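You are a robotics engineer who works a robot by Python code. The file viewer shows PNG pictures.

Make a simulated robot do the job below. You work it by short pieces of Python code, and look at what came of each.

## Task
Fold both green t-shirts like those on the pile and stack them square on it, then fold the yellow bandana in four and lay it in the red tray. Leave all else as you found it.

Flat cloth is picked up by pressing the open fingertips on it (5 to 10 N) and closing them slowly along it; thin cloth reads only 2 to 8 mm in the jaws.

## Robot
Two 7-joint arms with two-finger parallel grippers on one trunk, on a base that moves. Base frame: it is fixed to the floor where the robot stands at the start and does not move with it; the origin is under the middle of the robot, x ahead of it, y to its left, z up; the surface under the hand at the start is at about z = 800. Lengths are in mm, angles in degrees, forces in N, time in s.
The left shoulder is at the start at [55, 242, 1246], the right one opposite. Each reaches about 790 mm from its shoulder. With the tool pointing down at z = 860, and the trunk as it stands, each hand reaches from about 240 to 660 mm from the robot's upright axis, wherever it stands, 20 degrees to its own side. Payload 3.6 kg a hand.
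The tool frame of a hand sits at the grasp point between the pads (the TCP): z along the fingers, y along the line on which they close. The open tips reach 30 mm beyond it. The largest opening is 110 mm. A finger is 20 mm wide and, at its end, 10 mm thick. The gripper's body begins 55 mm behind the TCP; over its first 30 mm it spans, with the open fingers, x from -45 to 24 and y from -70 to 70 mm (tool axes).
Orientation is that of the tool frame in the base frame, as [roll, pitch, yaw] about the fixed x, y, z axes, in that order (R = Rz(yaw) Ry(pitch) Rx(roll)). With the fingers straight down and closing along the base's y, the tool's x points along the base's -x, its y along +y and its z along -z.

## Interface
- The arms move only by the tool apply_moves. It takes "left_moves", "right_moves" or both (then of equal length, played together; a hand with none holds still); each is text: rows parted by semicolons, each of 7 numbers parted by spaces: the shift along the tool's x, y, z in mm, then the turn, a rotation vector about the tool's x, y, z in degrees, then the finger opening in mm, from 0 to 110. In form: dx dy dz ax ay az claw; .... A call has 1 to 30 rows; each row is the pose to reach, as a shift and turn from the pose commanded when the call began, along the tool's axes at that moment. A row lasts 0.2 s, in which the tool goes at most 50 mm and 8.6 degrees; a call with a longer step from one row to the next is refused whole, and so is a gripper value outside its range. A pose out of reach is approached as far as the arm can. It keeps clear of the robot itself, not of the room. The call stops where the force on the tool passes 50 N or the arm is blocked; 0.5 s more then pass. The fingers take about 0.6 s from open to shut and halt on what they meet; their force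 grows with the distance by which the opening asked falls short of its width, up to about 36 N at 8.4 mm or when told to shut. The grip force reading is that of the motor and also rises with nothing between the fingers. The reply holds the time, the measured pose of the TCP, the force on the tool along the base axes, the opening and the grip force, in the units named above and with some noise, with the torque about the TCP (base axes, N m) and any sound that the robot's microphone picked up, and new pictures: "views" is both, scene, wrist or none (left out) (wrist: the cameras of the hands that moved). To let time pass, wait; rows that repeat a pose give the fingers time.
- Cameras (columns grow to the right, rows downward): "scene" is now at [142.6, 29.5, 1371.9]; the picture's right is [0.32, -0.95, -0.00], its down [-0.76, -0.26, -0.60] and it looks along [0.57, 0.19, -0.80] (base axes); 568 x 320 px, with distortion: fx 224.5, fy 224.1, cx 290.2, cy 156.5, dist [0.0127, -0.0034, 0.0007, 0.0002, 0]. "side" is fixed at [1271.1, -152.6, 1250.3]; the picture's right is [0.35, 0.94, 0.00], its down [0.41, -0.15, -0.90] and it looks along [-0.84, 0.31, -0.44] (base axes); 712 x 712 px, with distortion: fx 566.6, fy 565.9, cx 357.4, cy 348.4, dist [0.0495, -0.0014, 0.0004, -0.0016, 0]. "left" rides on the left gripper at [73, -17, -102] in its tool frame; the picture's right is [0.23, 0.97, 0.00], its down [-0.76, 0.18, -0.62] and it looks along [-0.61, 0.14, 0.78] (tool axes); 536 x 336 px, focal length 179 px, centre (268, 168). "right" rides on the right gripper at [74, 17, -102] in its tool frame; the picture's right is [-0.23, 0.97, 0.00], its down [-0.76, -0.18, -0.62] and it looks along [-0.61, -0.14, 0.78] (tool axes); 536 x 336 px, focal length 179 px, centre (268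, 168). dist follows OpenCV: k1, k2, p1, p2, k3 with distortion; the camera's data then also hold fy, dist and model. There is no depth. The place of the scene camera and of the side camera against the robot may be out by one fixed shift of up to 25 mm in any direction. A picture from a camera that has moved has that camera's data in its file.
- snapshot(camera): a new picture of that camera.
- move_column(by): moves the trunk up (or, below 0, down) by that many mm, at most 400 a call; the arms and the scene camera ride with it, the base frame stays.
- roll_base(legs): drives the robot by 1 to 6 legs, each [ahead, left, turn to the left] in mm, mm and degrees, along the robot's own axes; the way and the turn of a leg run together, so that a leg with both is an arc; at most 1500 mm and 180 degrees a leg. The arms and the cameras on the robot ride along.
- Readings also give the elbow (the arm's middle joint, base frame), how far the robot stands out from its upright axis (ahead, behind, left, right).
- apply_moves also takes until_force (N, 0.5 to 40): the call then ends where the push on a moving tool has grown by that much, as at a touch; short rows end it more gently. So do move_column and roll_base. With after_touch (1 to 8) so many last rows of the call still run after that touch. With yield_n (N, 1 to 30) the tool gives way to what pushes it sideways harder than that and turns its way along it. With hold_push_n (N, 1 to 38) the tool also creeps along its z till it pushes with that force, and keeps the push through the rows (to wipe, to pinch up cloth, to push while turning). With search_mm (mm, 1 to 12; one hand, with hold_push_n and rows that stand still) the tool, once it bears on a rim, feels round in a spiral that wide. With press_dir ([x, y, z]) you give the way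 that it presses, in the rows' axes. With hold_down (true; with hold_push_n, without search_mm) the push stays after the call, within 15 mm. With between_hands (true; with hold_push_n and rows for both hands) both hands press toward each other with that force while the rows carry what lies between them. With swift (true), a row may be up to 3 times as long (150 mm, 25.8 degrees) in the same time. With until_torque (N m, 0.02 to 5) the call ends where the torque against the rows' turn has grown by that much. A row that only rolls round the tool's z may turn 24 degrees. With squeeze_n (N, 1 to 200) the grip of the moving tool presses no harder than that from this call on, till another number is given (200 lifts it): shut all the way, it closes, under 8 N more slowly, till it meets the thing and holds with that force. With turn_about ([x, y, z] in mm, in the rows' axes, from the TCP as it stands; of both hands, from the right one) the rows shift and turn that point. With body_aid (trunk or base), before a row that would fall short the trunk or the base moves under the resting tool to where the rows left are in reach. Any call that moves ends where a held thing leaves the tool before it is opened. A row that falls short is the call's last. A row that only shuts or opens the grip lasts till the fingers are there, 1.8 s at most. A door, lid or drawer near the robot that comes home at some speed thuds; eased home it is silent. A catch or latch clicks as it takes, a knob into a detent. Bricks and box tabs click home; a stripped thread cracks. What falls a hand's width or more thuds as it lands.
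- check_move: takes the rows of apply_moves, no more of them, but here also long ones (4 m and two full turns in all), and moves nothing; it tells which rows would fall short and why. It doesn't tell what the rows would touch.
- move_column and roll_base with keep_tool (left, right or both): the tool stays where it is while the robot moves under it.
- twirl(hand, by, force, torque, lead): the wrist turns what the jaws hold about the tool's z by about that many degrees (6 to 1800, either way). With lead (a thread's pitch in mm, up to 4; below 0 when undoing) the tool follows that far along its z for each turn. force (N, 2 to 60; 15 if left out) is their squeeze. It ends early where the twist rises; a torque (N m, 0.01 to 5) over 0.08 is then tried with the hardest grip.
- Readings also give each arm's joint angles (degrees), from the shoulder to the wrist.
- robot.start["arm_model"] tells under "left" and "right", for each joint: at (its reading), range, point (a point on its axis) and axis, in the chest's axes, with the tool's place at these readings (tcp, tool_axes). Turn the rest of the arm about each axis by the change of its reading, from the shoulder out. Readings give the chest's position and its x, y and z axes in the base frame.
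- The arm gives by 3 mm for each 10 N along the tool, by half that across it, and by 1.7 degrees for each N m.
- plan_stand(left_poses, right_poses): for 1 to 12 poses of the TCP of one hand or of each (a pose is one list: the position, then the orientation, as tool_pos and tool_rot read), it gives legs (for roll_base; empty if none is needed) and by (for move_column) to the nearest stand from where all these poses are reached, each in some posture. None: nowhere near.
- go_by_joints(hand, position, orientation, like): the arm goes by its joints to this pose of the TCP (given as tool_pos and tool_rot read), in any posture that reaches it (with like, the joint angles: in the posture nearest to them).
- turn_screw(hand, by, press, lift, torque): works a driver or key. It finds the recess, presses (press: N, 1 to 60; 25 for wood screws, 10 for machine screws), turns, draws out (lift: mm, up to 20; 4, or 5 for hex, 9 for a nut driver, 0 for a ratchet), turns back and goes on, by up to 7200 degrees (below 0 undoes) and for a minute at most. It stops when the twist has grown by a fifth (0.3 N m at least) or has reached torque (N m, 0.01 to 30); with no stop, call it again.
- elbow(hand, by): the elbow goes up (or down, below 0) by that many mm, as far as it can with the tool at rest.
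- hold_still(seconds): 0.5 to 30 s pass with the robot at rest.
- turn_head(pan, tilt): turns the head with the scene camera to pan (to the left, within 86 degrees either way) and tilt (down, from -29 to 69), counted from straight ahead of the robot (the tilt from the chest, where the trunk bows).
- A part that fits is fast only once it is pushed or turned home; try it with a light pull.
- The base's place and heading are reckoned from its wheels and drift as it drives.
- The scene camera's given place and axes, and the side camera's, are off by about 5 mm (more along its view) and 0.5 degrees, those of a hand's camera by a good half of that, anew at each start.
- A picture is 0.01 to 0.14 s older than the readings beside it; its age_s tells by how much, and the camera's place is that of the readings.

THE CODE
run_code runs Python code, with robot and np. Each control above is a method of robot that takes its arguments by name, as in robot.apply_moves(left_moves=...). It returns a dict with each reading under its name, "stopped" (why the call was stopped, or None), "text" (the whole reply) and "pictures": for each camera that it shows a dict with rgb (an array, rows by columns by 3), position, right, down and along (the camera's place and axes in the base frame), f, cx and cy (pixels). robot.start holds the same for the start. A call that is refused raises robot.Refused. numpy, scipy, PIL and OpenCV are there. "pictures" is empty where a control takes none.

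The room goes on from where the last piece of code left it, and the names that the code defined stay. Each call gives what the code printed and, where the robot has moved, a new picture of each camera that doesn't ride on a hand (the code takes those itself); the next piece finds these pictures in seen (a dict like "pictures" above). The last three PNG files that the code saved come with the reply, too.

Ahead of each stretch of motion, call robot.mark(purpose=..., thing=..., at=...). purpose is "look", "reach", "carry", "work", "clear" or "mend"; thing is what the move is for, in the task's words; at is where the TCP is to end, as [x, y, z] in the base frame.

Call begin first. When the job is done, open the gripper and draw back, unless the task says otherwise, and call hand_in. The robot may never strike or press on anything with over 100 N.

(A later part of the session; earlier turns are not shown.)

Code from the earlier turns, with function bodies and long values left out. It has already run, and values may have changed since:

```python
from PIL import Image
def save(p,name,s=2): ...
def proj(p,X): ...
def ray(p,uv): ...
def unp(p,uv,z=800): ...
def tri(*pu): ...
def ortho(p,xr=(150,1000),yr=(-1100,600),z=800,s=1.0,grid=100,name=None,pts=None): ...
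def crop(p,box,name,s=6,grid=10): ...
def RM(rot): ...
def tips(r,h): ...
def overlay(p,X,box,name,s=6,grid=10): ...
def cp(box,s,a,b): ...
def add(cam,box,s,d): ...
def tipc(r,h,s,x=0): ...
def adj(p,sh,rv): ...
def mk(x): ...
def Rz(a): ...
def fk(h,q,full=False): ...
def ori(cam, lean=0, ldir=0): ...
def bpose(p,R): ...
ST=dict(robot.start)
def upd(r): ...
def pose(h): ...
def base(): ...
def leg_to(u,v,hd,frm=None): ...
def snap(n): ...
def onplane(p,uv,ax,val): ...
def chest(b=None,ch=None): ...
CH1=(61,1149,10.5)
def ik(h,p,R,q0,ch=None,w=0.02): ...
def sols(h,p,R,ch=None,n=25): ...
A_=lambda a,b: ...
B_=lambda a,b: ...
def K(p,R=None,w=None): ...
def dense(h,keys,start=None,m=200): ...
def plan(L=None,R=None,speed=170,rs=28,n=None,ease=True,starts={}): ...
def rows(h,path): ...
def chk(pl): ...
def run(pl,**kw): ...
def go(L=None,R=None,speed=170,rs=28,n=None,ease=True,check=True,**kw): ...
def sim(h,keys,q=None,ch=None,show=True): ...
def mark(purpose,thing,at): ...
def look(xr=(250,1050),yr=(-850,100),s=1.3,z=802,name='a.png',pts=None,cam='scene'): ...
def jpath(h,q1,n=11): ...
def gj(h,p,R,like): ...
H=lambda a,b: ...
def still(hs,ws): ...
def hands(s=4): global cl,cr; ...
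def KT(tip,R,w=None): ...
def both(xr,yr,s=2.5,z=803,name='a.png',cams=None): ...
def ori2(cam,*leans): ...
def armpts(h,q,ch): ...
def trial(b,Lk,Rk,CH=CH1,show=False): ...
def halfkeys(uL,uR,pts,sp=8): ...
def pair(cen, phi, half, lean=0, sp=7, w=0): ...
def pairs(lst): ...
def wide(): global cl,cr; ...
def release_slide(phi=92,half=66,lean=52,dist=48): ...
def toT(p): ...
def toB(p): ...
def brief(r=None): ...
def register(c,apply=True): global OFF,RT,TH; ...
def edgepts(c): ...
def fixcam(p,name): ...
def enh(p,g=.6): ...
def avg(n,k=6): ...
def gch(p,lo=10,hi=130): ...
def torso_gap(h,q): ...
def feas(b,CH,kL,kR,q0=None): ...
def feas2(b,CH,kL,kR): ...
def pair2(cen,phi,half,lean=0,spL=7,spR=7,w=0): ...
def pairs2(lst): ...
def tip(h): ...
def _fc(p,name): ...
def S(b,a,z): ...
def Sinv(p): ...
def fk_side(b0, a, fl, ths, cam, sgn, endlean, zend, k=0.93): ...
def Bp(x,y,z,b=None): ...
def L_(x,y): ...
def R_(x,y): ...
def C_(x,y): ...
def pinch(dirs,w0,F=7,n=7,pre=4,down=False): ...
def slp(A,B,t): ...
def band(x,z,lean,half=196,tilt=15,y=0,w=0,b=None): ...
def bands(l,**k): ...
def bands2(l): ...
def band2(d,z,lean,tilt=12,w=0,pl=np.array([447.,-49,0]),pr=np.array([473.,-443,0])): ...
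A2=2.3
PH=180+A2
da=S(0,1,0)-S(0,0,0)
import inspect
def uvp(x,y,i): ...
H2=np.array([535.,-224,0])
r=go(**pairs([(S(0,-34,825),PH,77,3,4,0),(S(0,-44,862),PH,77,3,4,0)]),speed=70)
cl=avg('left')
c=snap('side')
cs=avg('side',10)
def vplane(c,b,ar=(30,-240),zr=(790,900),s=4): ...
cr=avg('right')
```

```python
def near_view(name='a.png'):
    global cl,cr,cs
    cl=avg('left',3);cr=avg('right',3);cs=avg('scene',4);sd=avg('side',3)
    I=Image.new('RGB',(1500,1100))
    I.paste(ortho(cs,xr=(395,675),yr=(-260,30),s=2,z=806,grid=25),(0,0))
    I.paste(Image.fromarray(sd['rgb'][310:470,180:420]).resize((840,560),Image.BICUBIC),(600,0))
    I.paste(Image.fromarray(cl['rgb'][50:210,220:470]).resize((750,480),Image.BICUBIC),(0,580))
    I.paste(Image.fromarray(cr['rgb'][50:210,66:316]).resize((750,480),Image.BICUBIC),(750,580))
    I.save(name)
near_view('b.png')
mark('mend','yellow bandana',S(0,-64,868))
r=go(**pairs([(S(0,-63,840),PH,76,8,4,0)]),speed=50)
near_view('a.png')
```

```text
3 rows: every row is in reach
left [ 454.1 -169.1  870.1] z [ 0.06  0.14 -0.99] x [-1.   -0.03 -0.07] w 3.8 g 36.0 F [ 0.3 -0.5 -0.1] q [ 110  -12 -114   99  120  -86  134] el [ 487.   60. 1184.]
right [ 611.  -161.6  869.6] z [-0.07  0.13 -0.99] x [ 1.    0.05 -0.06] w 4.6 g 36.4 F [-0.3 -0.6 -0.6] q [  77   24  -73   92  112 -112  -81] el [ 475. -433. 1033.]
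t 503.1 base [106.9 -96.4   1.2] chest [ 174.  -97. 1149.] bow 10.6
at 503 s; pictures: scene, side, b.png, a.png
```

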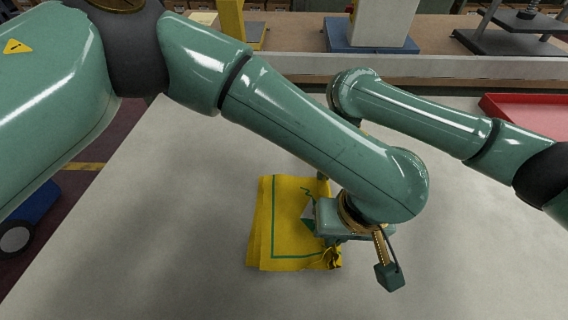

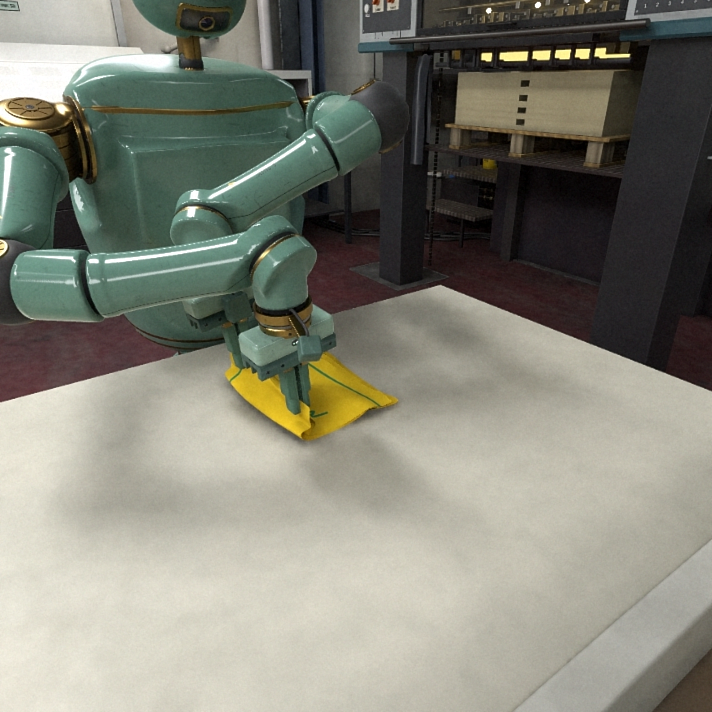

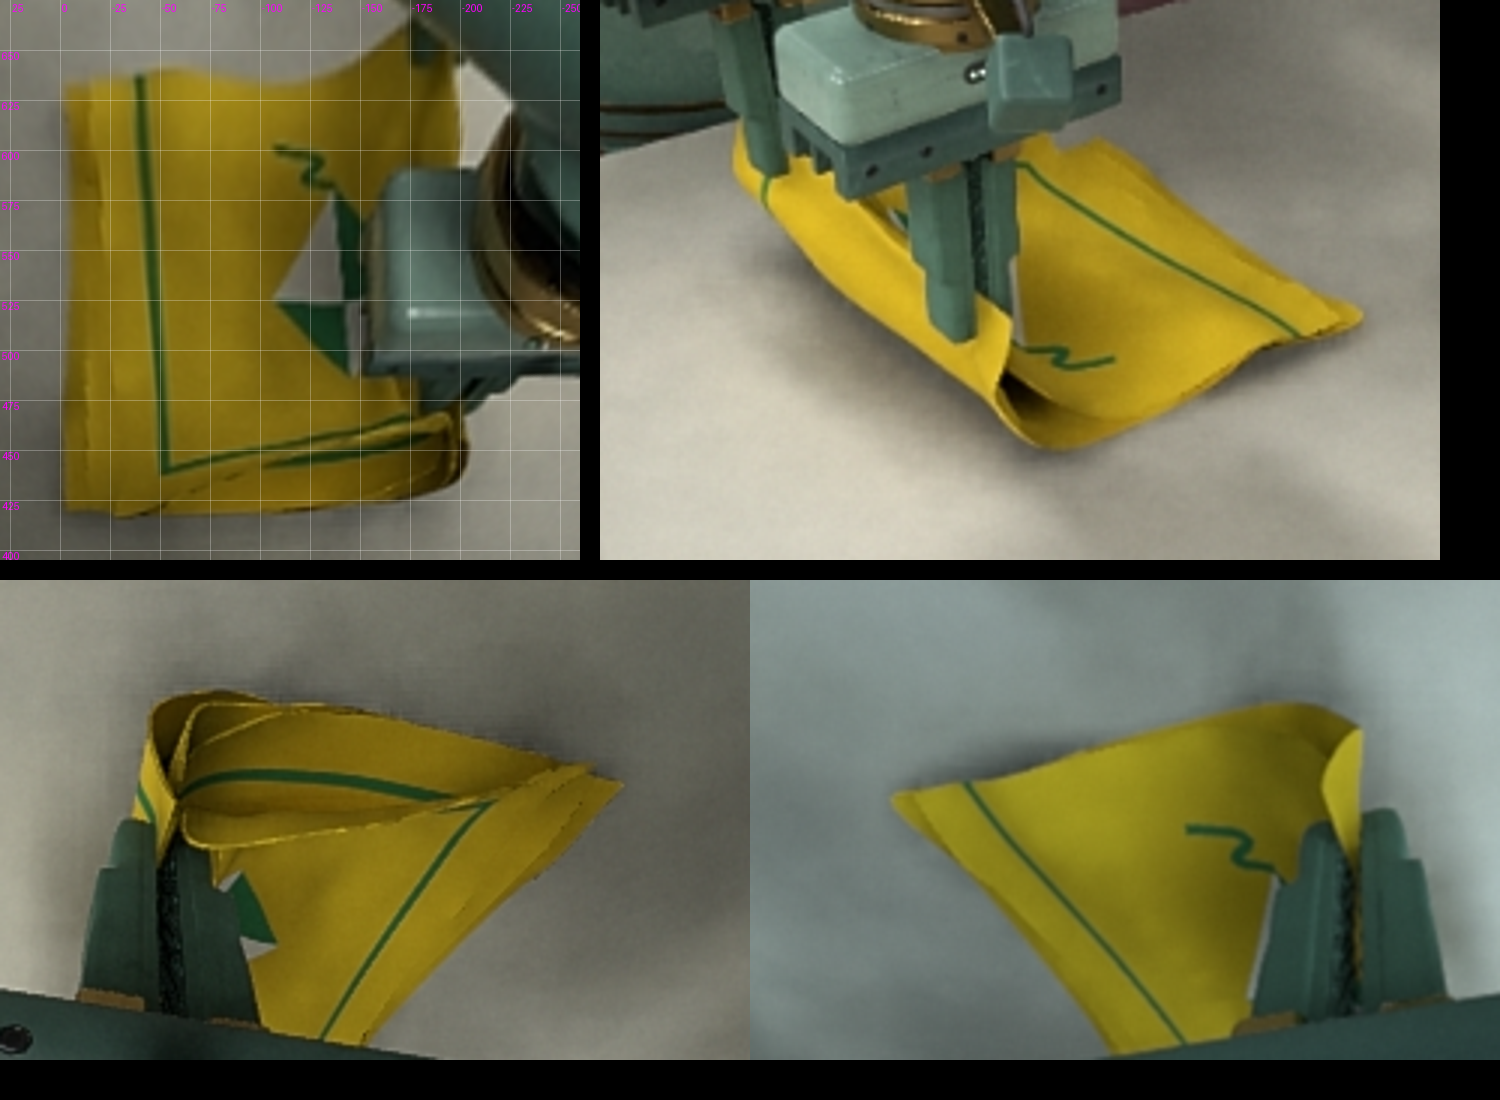

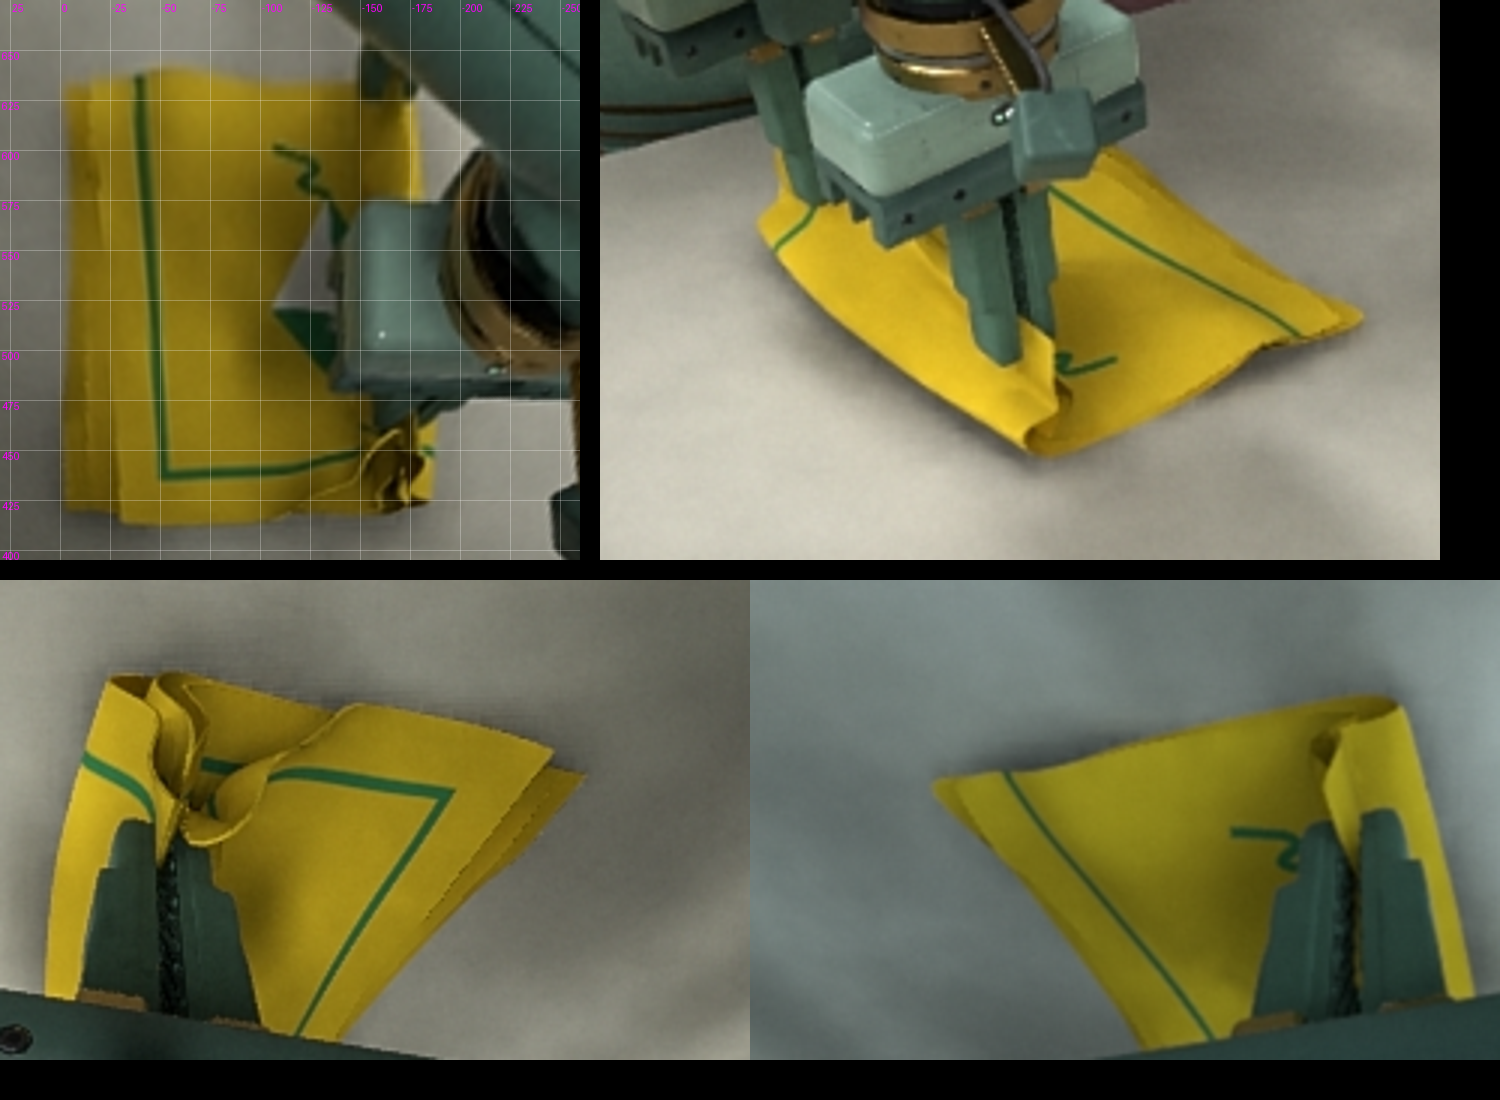

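```python
mark('mend','yellow bandana',S(0,-33,845))
r=go(**pairs([(S(0,-46,830),PH,76,11,4,0),(S(0,-35,817),PH,76,14,4,0)]),speed=50)
mark('clear','yellow bandana',S(0,-25,900))
kp=[(S(0,-30,821),PH,76,14,4,24),(S(0,-22,835),PH,77,10,4,34),(S(0,-25,872),PH,79,3,4,34)]
pl=plan(**pairs(kp),speed=70,rs=18);print(chk(pl),len(pl['left']))
pl={h:[(pose(h)[0]+[0,0,1],pose(h)[1],20)]+[(p,R,max(w,22)) for p,R,w in v] for h,v in pl.items()}
r=run(pl)
near_view('a.png')
```

```text
5 rows: every row is in reach
left [ 455.8 -199.   846.3] z [ 0.06  0.25 -0.97] x [-1.   -0.03 -0.07] w 3.8 g 36.2 F [ 1.3 -0.5  1.4] q [ 104  -21 -114   85  124  -96  134] el [ 474.   18. 1148.]
right [ 611.7 -193.1  846.9] z [-0.08  0.24 -0.97] x [ 1.    0.06 -0.07] w 4.6 g 35.9 F [-1.6  0.3  0.6] q [  70   30  -68   93  109 -106  -91] el [ 451. -466. 1010.]
t 504.7 base [106.9 -96.3   1.2] chest [ 174.  -97. 1148.] bow 10.7
5 rows: every row is in reach
True 5
left [ 452.6 -204.1  901.4] z [ 0.07  0.06 -1.  ] x [-1.   -0.03 -0.07] w 33.8 g 0.1 F [-0.1 -0.2 -0.3] q [ 107  -12 -105   97  120  -92  136] el [ 487.   59. 1173.]
right [ 615.5 -197.6  900.9] z [-0.07  0.05 -1.  ] x [ 1.    0.05 -0.07] w 34.3 g 0.1 F [ 0.6 -0.5 -0.4] q [  83   28  -75   94  119 -118  -78] el [ 478. -453. 1063.]
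t 506.4 base [106.9 -96.4   1.2] chest [ 174.  -97. 1149.] bow 10.6
at 506 s; pictures: scene, side, a.png
```

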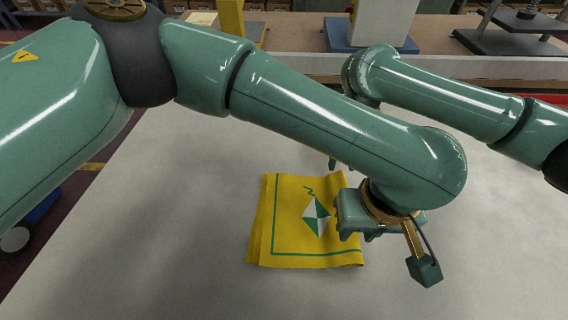

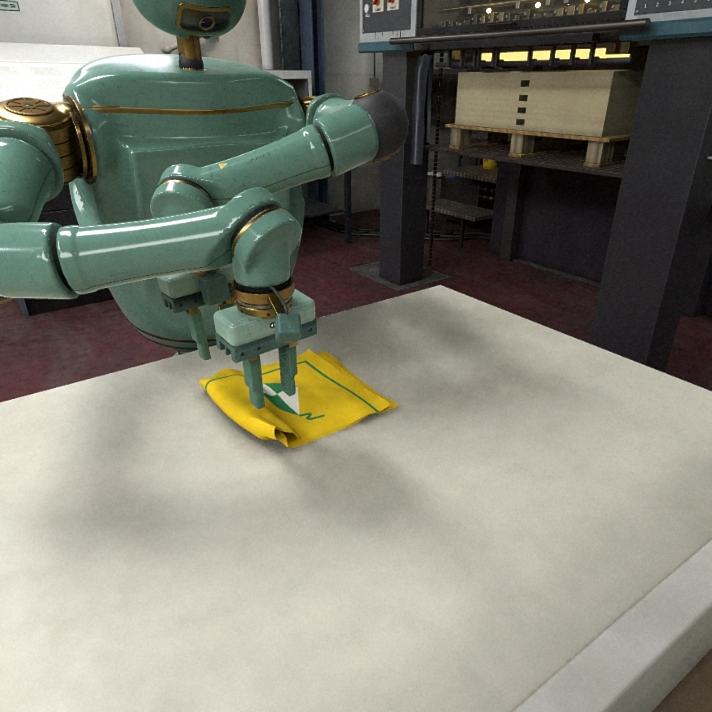

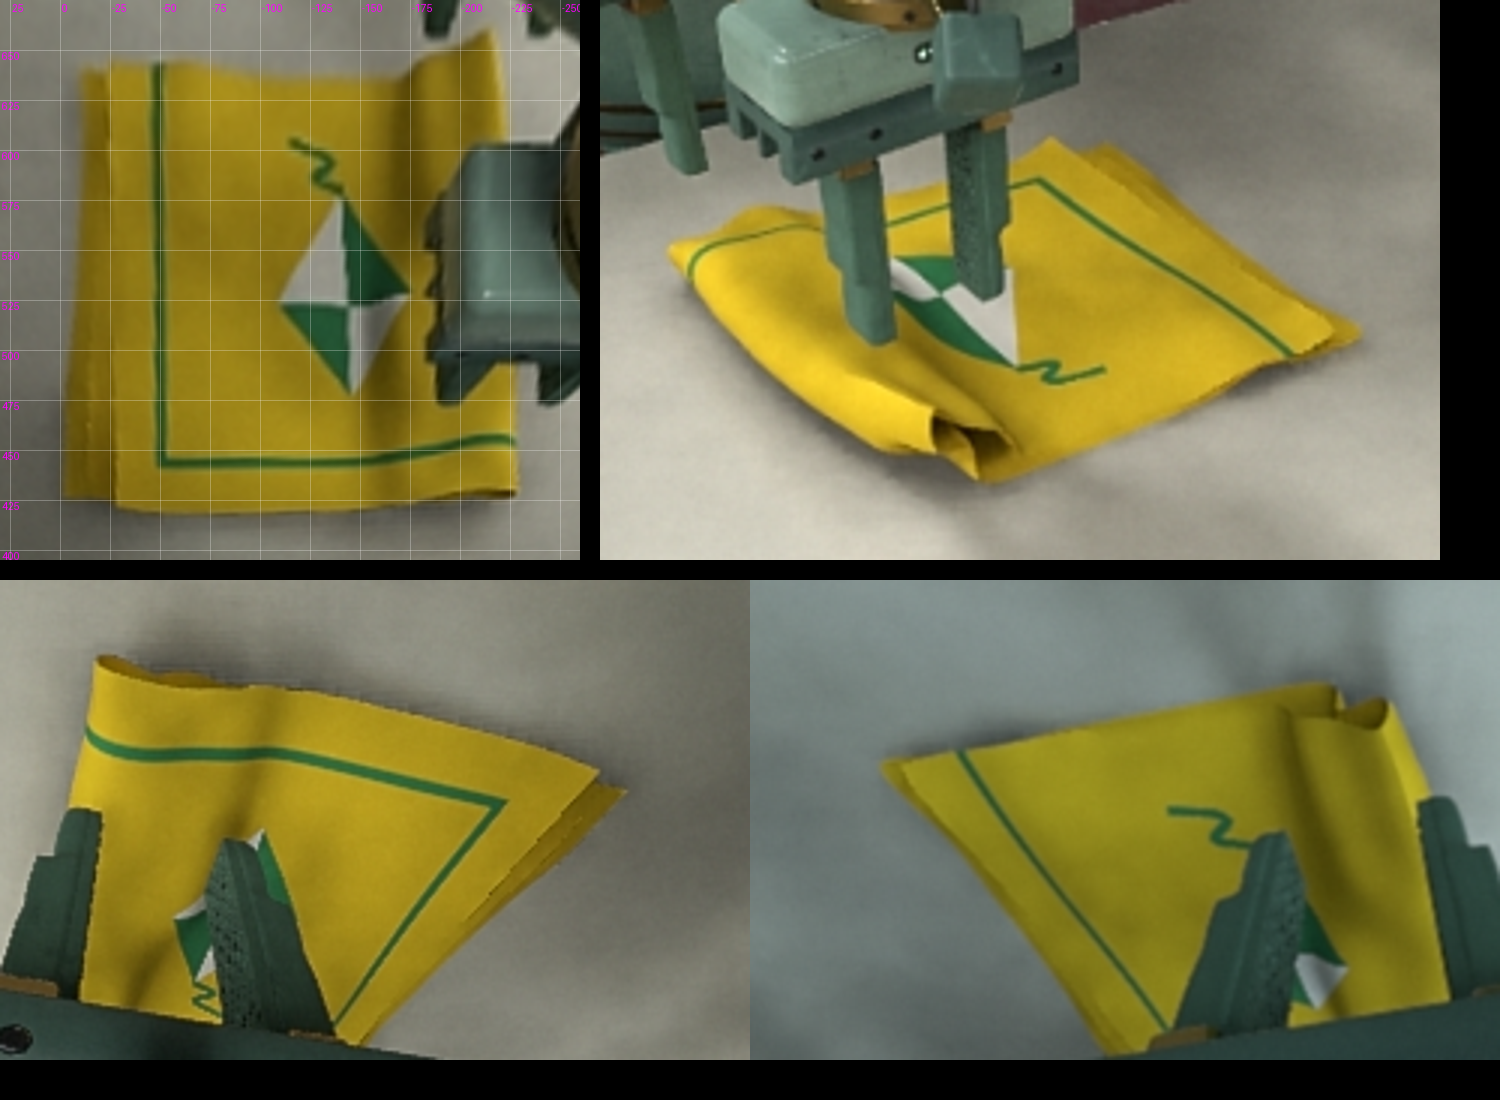

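```python
print({k:v for k,v in ST.items() if 'stand' in k or 'out' in k})
kp=[((525,-178,890),160,80,2,5,28),((505,-145,885),125,76,1,6,20),((487,-120,850),93,71,0,6,12),((486,-118,822),91,71,0,6,12)]
pl=plan(**pairs(kp),speed=170,rs=32);print(chk(pl),len(pl['left']))
```

```text
{'stands out': [620.0, 320.0, 300.0, 430.0], "right joints allow a turn about the tool's z of": [290.0, -120.0], "left joints allow a turn about the tool's z of": [340.0, -50.0], 'left hand out of reach, approached as far as the arm can': 'row 1'}
17 rows: every row is in reach
True 17
at 506 s; pictures: scene, side
```

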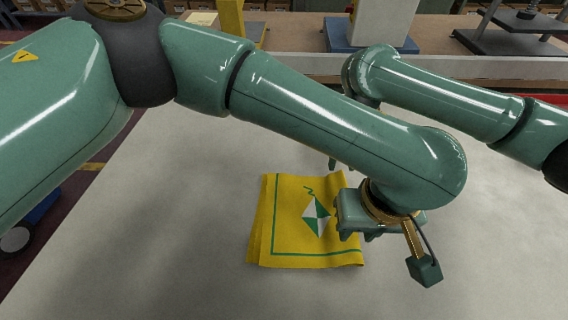

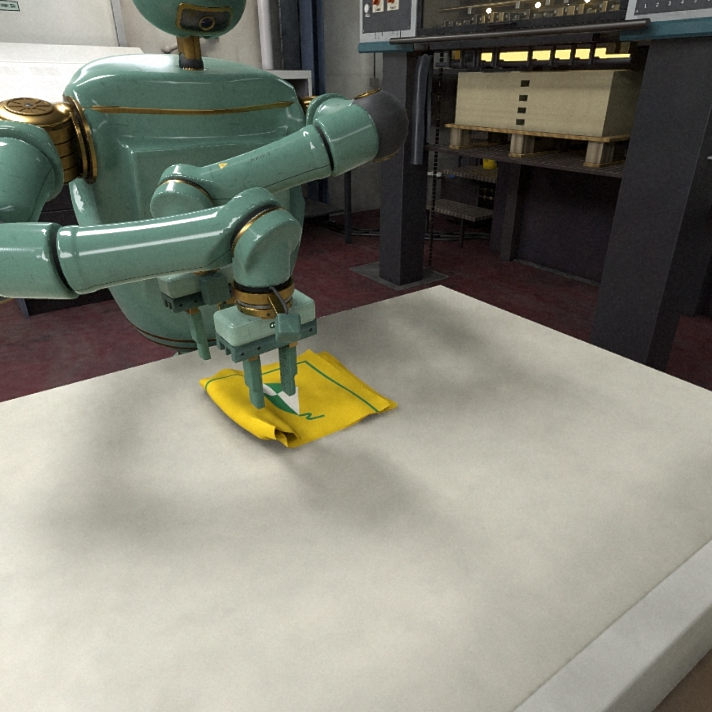

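```python
sd=avg('side',4)
for nm,p in (('cab1',(30,316)),('cab2',(110,300)),('cab0',(0,290)),('col',(410,290)),('col2',(355,272)),('col3',(450,278))): print(nm,onplane(sd,p,2,0).round())
im=np.clip((sd['rgb'][0:400,0:460]/255.)**.6*255,0,255).astype(np.uint8);Image.fromarray(im).resize((1150,1000),Image.BICUBIC).save('a.png')
def simpair(lst,b,ch,q=None):
    q=q or {h:np.array(ST[h+'_joint angles'],float) for h in('left','right')}
    C=chest(np.array(b,float),ch)
    for a in lst:
        ks=pair(*a)
        for h,k in zip(('left','right'),ks):
            q[h],e,an,el=ik(h,k[0],k[1],q[h],C);print(a[0],a[3],h,q[h].round().astype(int),'err',round(e,1),round(an,1),'el',el.round(),'gap',round(torso_gap(h,q[h])))
    return q
q=simpair(kp,(107,-96,1.2),CH1)
print();q=simpair([((307,-118,850),91,71,10,6,12),((270,-118,830),91,71,40,6,12),((255,-118,800),91,71,70,6,12),((300,-118,900),91,71,70,6,12),((350,-118,1030),91,71,70,6,12)],(-250,-100,1.2),CH1,q)
print();q=simpair([((720,-880,1040),90,71,70,6,12),((900,-880,1040),90,71,70,6,12),((985,-880,1030),90,71,72,6,12),((900,-880,960),90,71,60,6,12),((800,-880,870),90,71,42,6,12),((755,-880,825),90,71,28,6,12)],(113,-865,0),CH1,q)
```

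```text
cab1 [-2308.  -226.     0.]
cab2 [-2320.   198.     0.]
cab0 [-2879.  -303.     0.]
col [-1413.  1797.     0.]
col2 [-1917.  1723.     0.]
col3 [-1438.  2172.     0.]
(525, -178, 890) 2 left [ 107    0 -102  111  115  -94  118] err 0.0 0.0 el [ 493.  124. 1173.] gap 19
(525, -178, 890) 2 right [  87   31  -79   97  123 -115  -56] err 0.0 0.0 el [ 470. -468. 1086.] gap 220
(505, -145, 885) 1 left [100  17 -98 122 109 -97  79] err 0.0 0.0 el [ 487.  218. 1137.] gap 57
(505, -145, 885) 1 right [  89   38  -84  112  119 -106  -16] err 0.0 0.0 el [ 455. -499. 1096.] gap 179
(487, -120, 850) 0 left [ 90  26 -94 119 106 -97  36] err 0.0 0.0 el [ 468.  262. 1090.] gap 83
(487, -120, 850) 0 right [  86   38  -90  124  107 -100   25] err 0.0 0.0 el [ 451. -500. 1080.] gap 99
(486, -118, 822) 0 left [ 86  26 -95 117 102 -96  31] err 0.0 0.0 el [ 463.  263. 1070.] gap 91
(486, -118, 822) 0 right [ 82  38 -91 123 101 -98  26] err 0.0 0.0 el [ 447. -498. 1062.] gap 100

(307, -118, 850) 10 left [ 89  19 -88  86 100 -93   4] err 0.0 0.0 el [ 121.  224. 1084.] gap 205
(307, -118, 850) 10 right [ 86  29 -84  91 100 -95   1] err 0.0 0.0 el [ 117. -458. 1075.] gap 221
(270, -118, 830) 40 left [ 77  26 -93 114  54 -97  31] err 0.0 0.0 el [  90.  259. 1026.] gap 119
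(270, -118, 830) 40 right [ 72  37 -87 119  51 -94  23] err 0.0 0.0 el [  74. -497. 1017.] gap 128
(255, -118, 800) 70 left [  66   23 -109  111   10 -105   51] err 0.0 0.0 el [ 63. 245. 970.] gap 63
(255, -118, 800) 70 right [  61   35 -103  116    1  -97   43] err 0.0 0.0 el [  43. -490.  966.] gap 73
(300, -118, 900) 70 left [  77   26 -100  118   25 -105   42] err 0.0 0.0 el [  90.  257. 1025.] gap 89
(300, -118, 900) 70 right [ 72  37 -95 124  18 -98  34] err 0.0 0.0 el [  71. -501. 1017.] gap 98
(350, -118, 1030) 70 left [  92   26  -89  117   44 -103   31] err 0.0 0.0 el [ 112.  260. 1102.] gap 114
(350, -118, 1030) 70 right [ 88  37 -84 123  41 -97  24] err 0.0 0.0 el [  98. -501. 1090.] gap 124

(720, -880, 1040) 70 left [  93   29  -88  118   45 -100   29] err 0.0 0.0 el [ 478. -499. 1110.] gap 121
(720, -880, 1040) 70 right [ 89  34 -83 120  43 -98  24] err 0.0 0.0 el [  463. -1258.  1095.] gap 126
(900, -880, 1040) 70 left [ 98  15 -92  69  38 -58   4] err 0.0 0.0 el [ 502. -571. 1131.] gap 199
(900, -880, 1040) 70 right [ 95  20 -87  72  37 -57   0] err 0.0 0.0 el [  495. -1184.  1119.] gap 213
(985, -880, 1030) 72 left [ 96 -10 -89  11  47 -23 -33] err 5.2 0.2 el [ 494. -706. 1121.] gap 129
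(985, -880, 1030) 72 right [ 96  -3 -89  21  44 -25 -28] err 0.1 0.0 el [  502. -1063.  1120.] gap 151
(900, -880, 960) 60 left [ 91  12 -88  60  44 -55  -6] err 0.0 0.0 el [ 500. -589. 1096.] gap 193
(900, -880, 960) 60 right [ 91  16 -88  64  44 -54  -7] err 0.0 0.0 el [  497. -1167.  1097.] gap 205
(800, -880, 870) 42 left [ 87  19 -91  79  60 -70   1] err 0.0 0.0 el [ 490. -551. 1076.] gap 211
(800, -880, 870) 42 right [ 88  23 -92  82  60 -68  -1] err 0.0 0.0 el [  484. -1204.  1079.] gap 223
(755, -880, 825) 28 left [ 86  18 -91  78  75 -75  -3] err 0.0 0.0 el [ 488. -553. 1067.] gap 209
(755, -880, 825) 28 right [ 86  23 -92  81  75 -73  -4] err 0.0 0.0 el [  482. -1202.  1072.] gap 222
at 506 s; pictures: a.png
```

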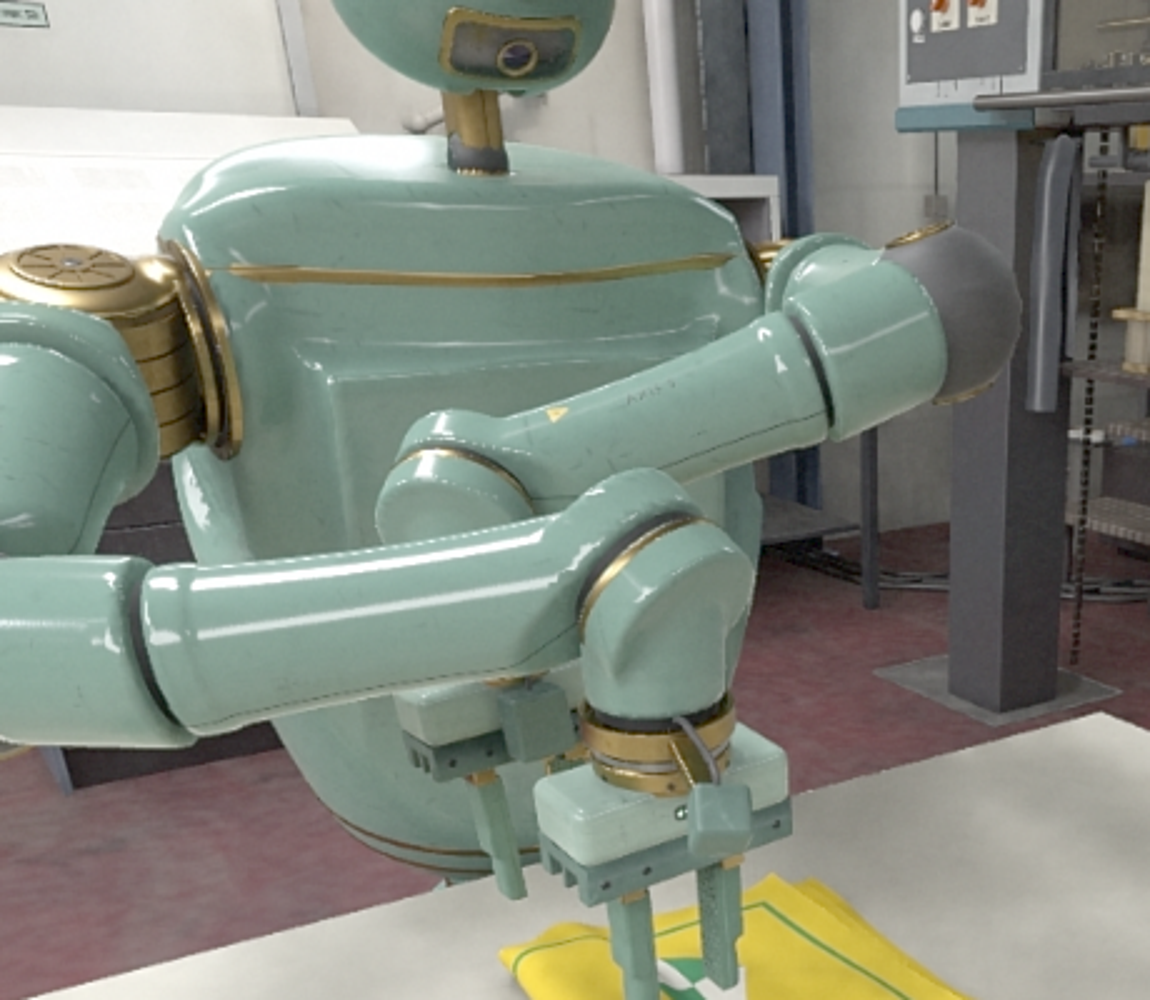

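```python
kp=[((525,-178,890),160,80,2,5,28),((505,-145,885),125,76,1,6,20),((487,-120,855),93,71,0,6,12),((486,-118,826),91,71,0,6,12)]
mark('reach','yellow bandana',(486,-118,838))
r=go(**pairs(kp),speed=170,rs=32)
cl=avg('left',3);cr=avg('right',3);cs=avg('scene',4)
both([(250,680),(250,680)],[(-170,30),(-260,-60)],s=2.2,z=804)
wide()
```

```text
17 rows: every row is in reach
left [483.9 -43.7 854.7] z [-0.   -0.11 -0.99] x [-0.02  0.99 -0.11] w 12.7 g 0.1 F [-0.1  0.5 -0.2] q [ 86  26 -95 119 102 -96  33] el [ 468.  266. 1069.]
right [ 486.9 -192.1  856.6] z [-0.01  0.1  -0.99] x [ 0.02 -0.99 -0.1 ] w 12.4 g 0.1 F [-0.2 -0.5 -0.7] q [ 85  37 -93 125 102 -97  28] el [ 457. -498. 1071.]
t 510.3 base [106.9 -96.4   1.2] chest [ 174.  -96. 1148.] bow 10.7
at 510 s; pictures: scene, side, a.png, h.png
```

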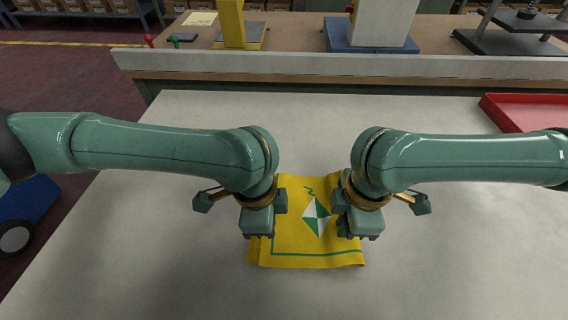

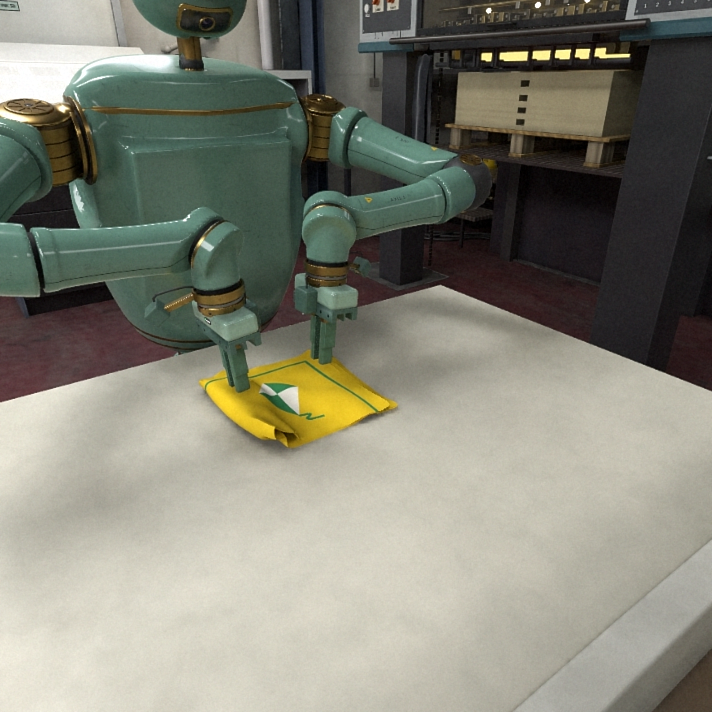

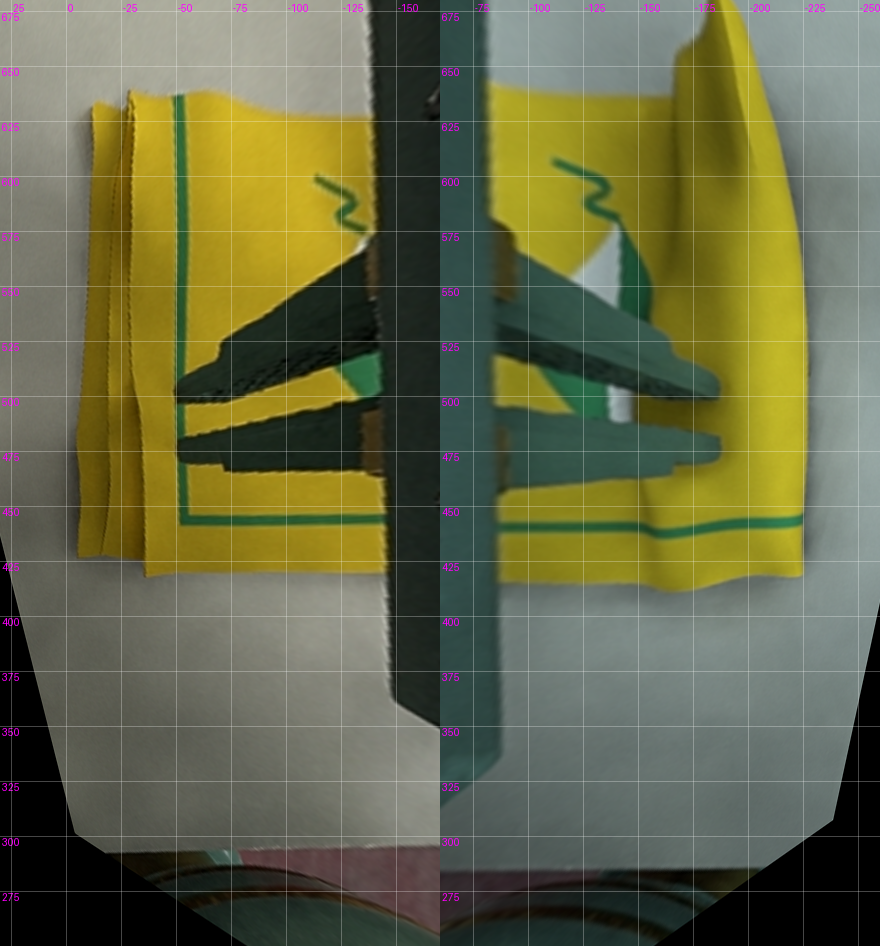

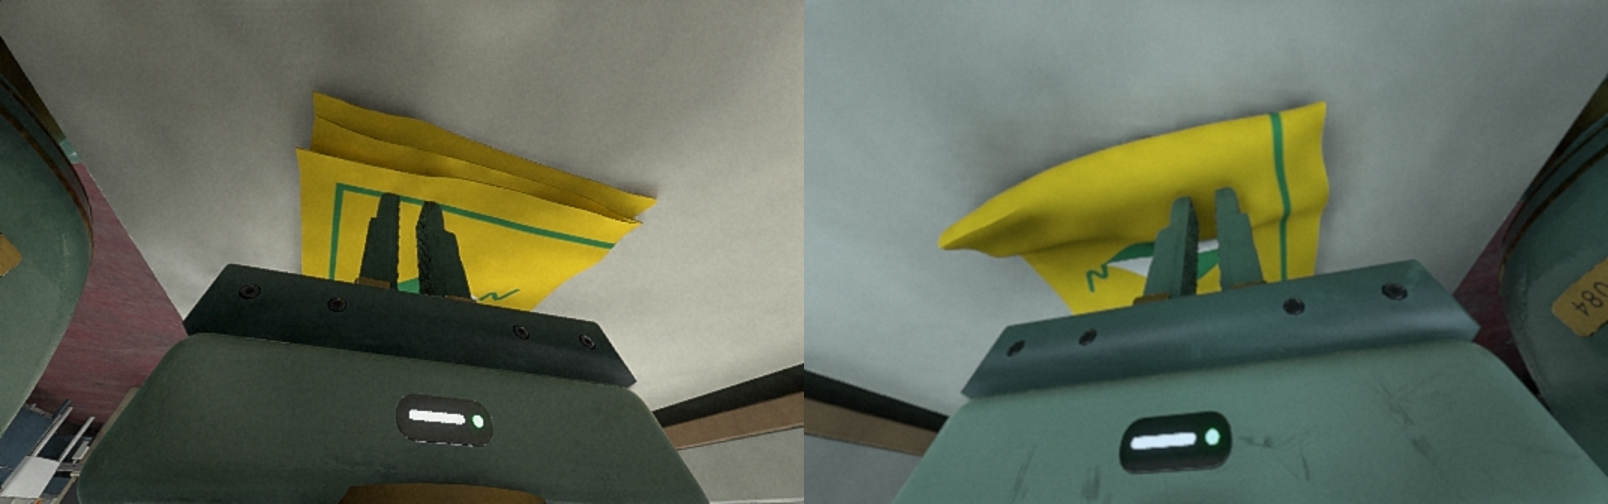

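```python
r=go(**pairs([((486,-119,810),91,70,0,5,12)]),speed=50)
r=upd(robot.apply_moves(left_moves=';'.join(['0 0 0 0 0 0 12']*4),right_moves=';'.join(['0 0 0 0 0 0 12']*4),hold_push_n=3.5));brief(r)
print(tip('left'),tip('right'))
near_view('b.png')
```

```text
2 rows: every row is in reach
left [485.1 -46.3 840.2] z [ 0.01 -0.09 -1.  ] x [-0.01  1.   -0.09] w 12.7 g 0.1 F [-0.2  0.1  0.1] q [ 85  25 -96 118 100 -96  33] el [ 468.  258. 1061.]
right [ 487.6 -191.4  839.5] z [ 0.    0.09 -1.  ] x [ 0.02 -1.   -0.09] w 12.4 g 0.0 F [ 0.2 -0.5 -0.5] q [ 83  37 -94 123  99 -97  28] el [ 457. -495. 1060.]
t 511.3 base [106.9 -96.3   1.2] chest [ 174.  -96. 1148.] bow 10.7
left [485.1 -46.9 836.3] z [ 0.01 -0.09 -1.  ] x [-0.01  1.   -0.09] w 12.7 g 0.1 F [-0.   0.4  2.3] q [ 84  25 -96 117 100 -96  32] el [ 468.  256. 1059.]
right [ 487.4 -191.1  836.7] z [ 0.    0.09 -1.  ] x [ 0.02 -1.   -0.09] w 12.4 g 0.0 F [-0.5 -0.4  2.2] q [ 82  36 -94 123  99 -96  27] el [ 456. -494. 1059.]
t 512.7 base [106.9 -96.3   1.2] chest [ 174.  -96. 1148.] bow 10.6
[485.29 -49.45 806.41] [ 487.4  -188.47  806.82]
at 513 s; pictures: scene, side, b.png
```

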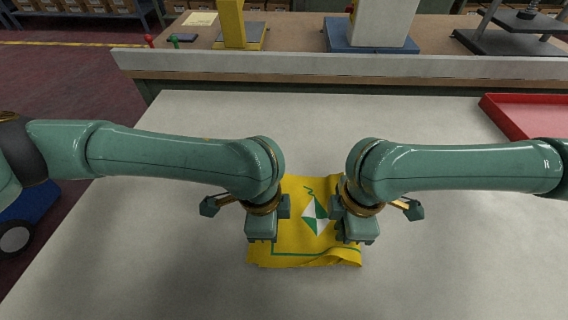

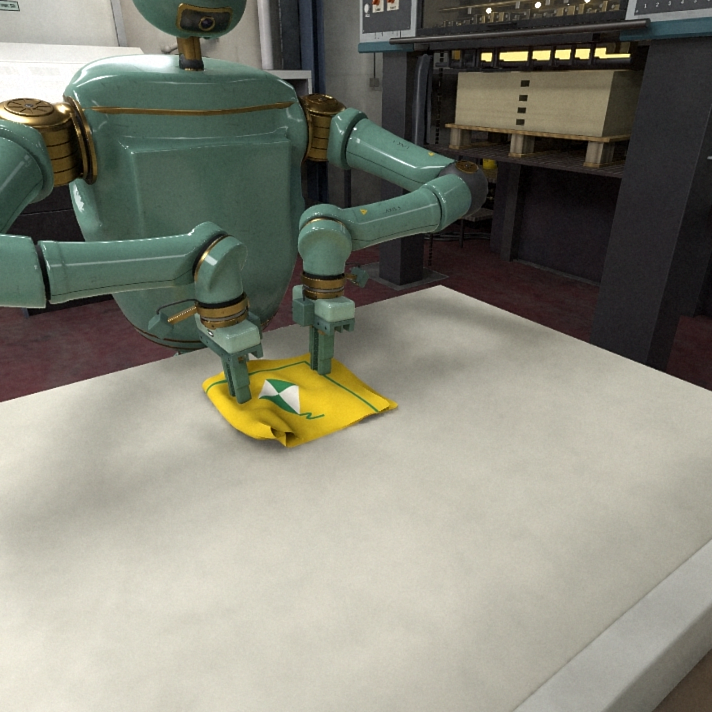

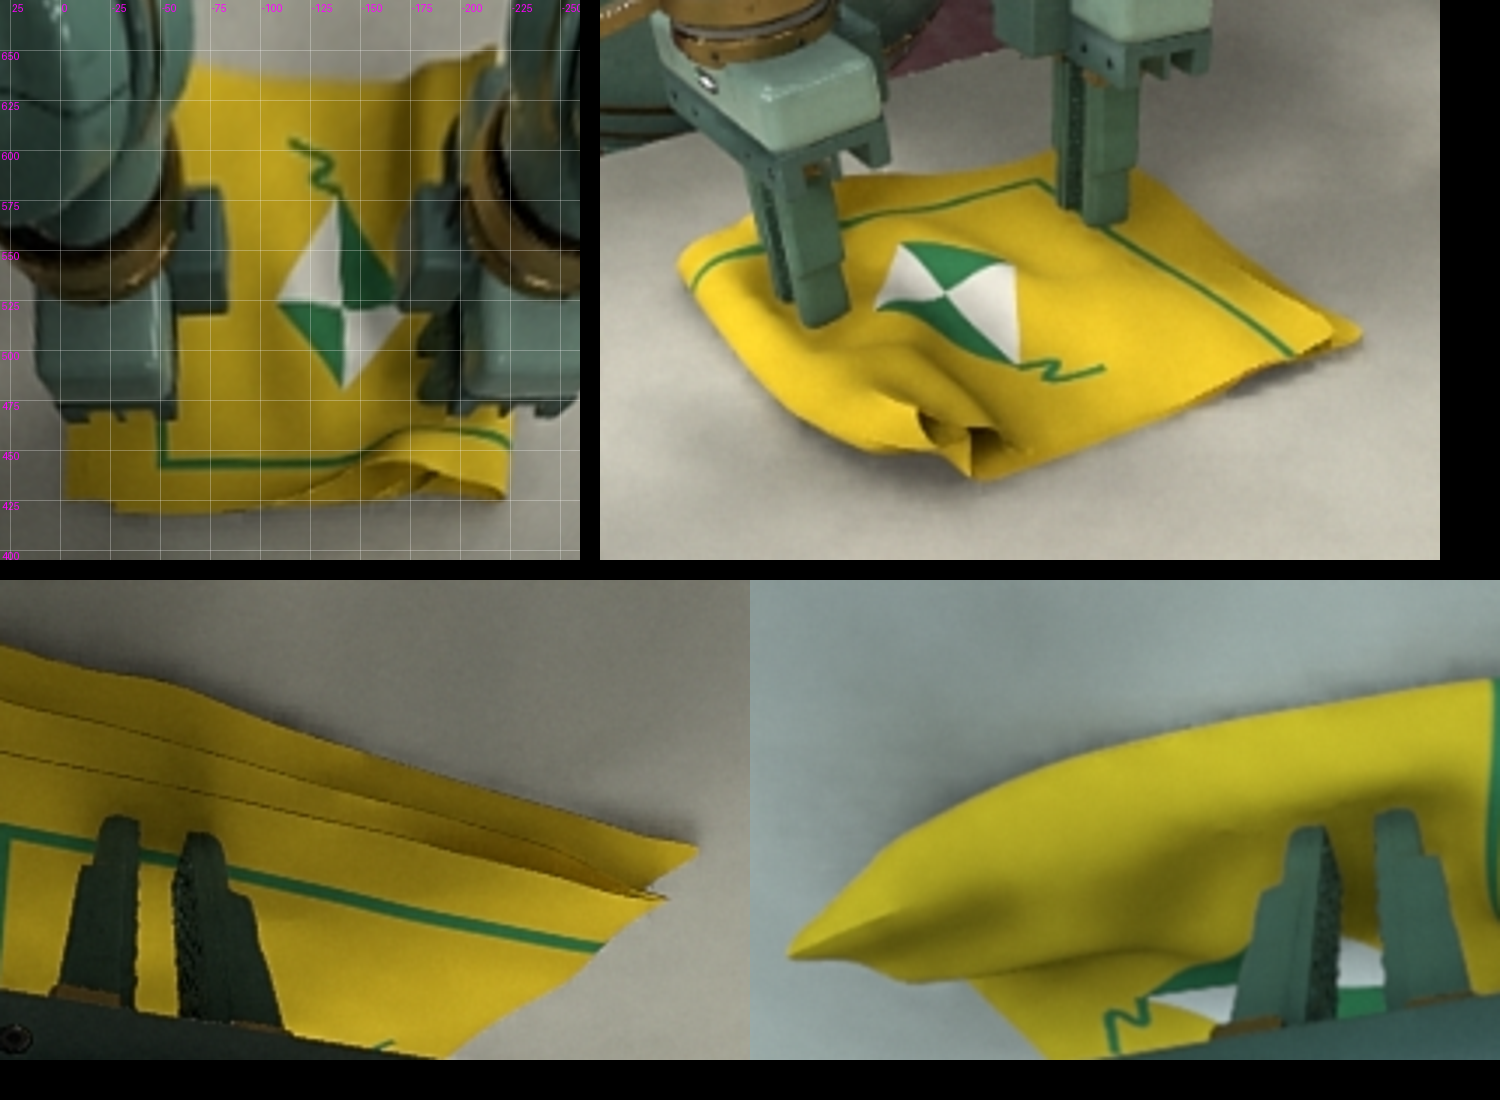

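```python
mark('carry','yellow bandana',(310,-122,836))
r=upd(robot.roll_base(legs=[[-22,0,0]]));brief(r)
near_view('b.png')
```

```text
left [463.3 -47.6 836.4] z [ 0.01 -0.09 -1.  ] x [-0.01  1.   -0.09] w 12.7 g 0.0 F [ 0.5 -0.7  1.5] q [ 84  25 -96 117 100 -96  32] el [ 446.  256. 1059.]
right [ 465.2 -191.8  836.2] z [ 0.    0.09 -1.  ] x [ 0.02 -1.   -0.09] w 12.4 g 0.1 F [ 0.5 -0.1  2.3] q [ 82  36 -94 123  99 -96  27] el [ 434. -494. 1058.]
t 513.8 base [ 84.1 -96.9   1.3] chest [ 152.  -97. 1148.] bow 10.6
at 514 s; pictures: scene, side, b.png
```

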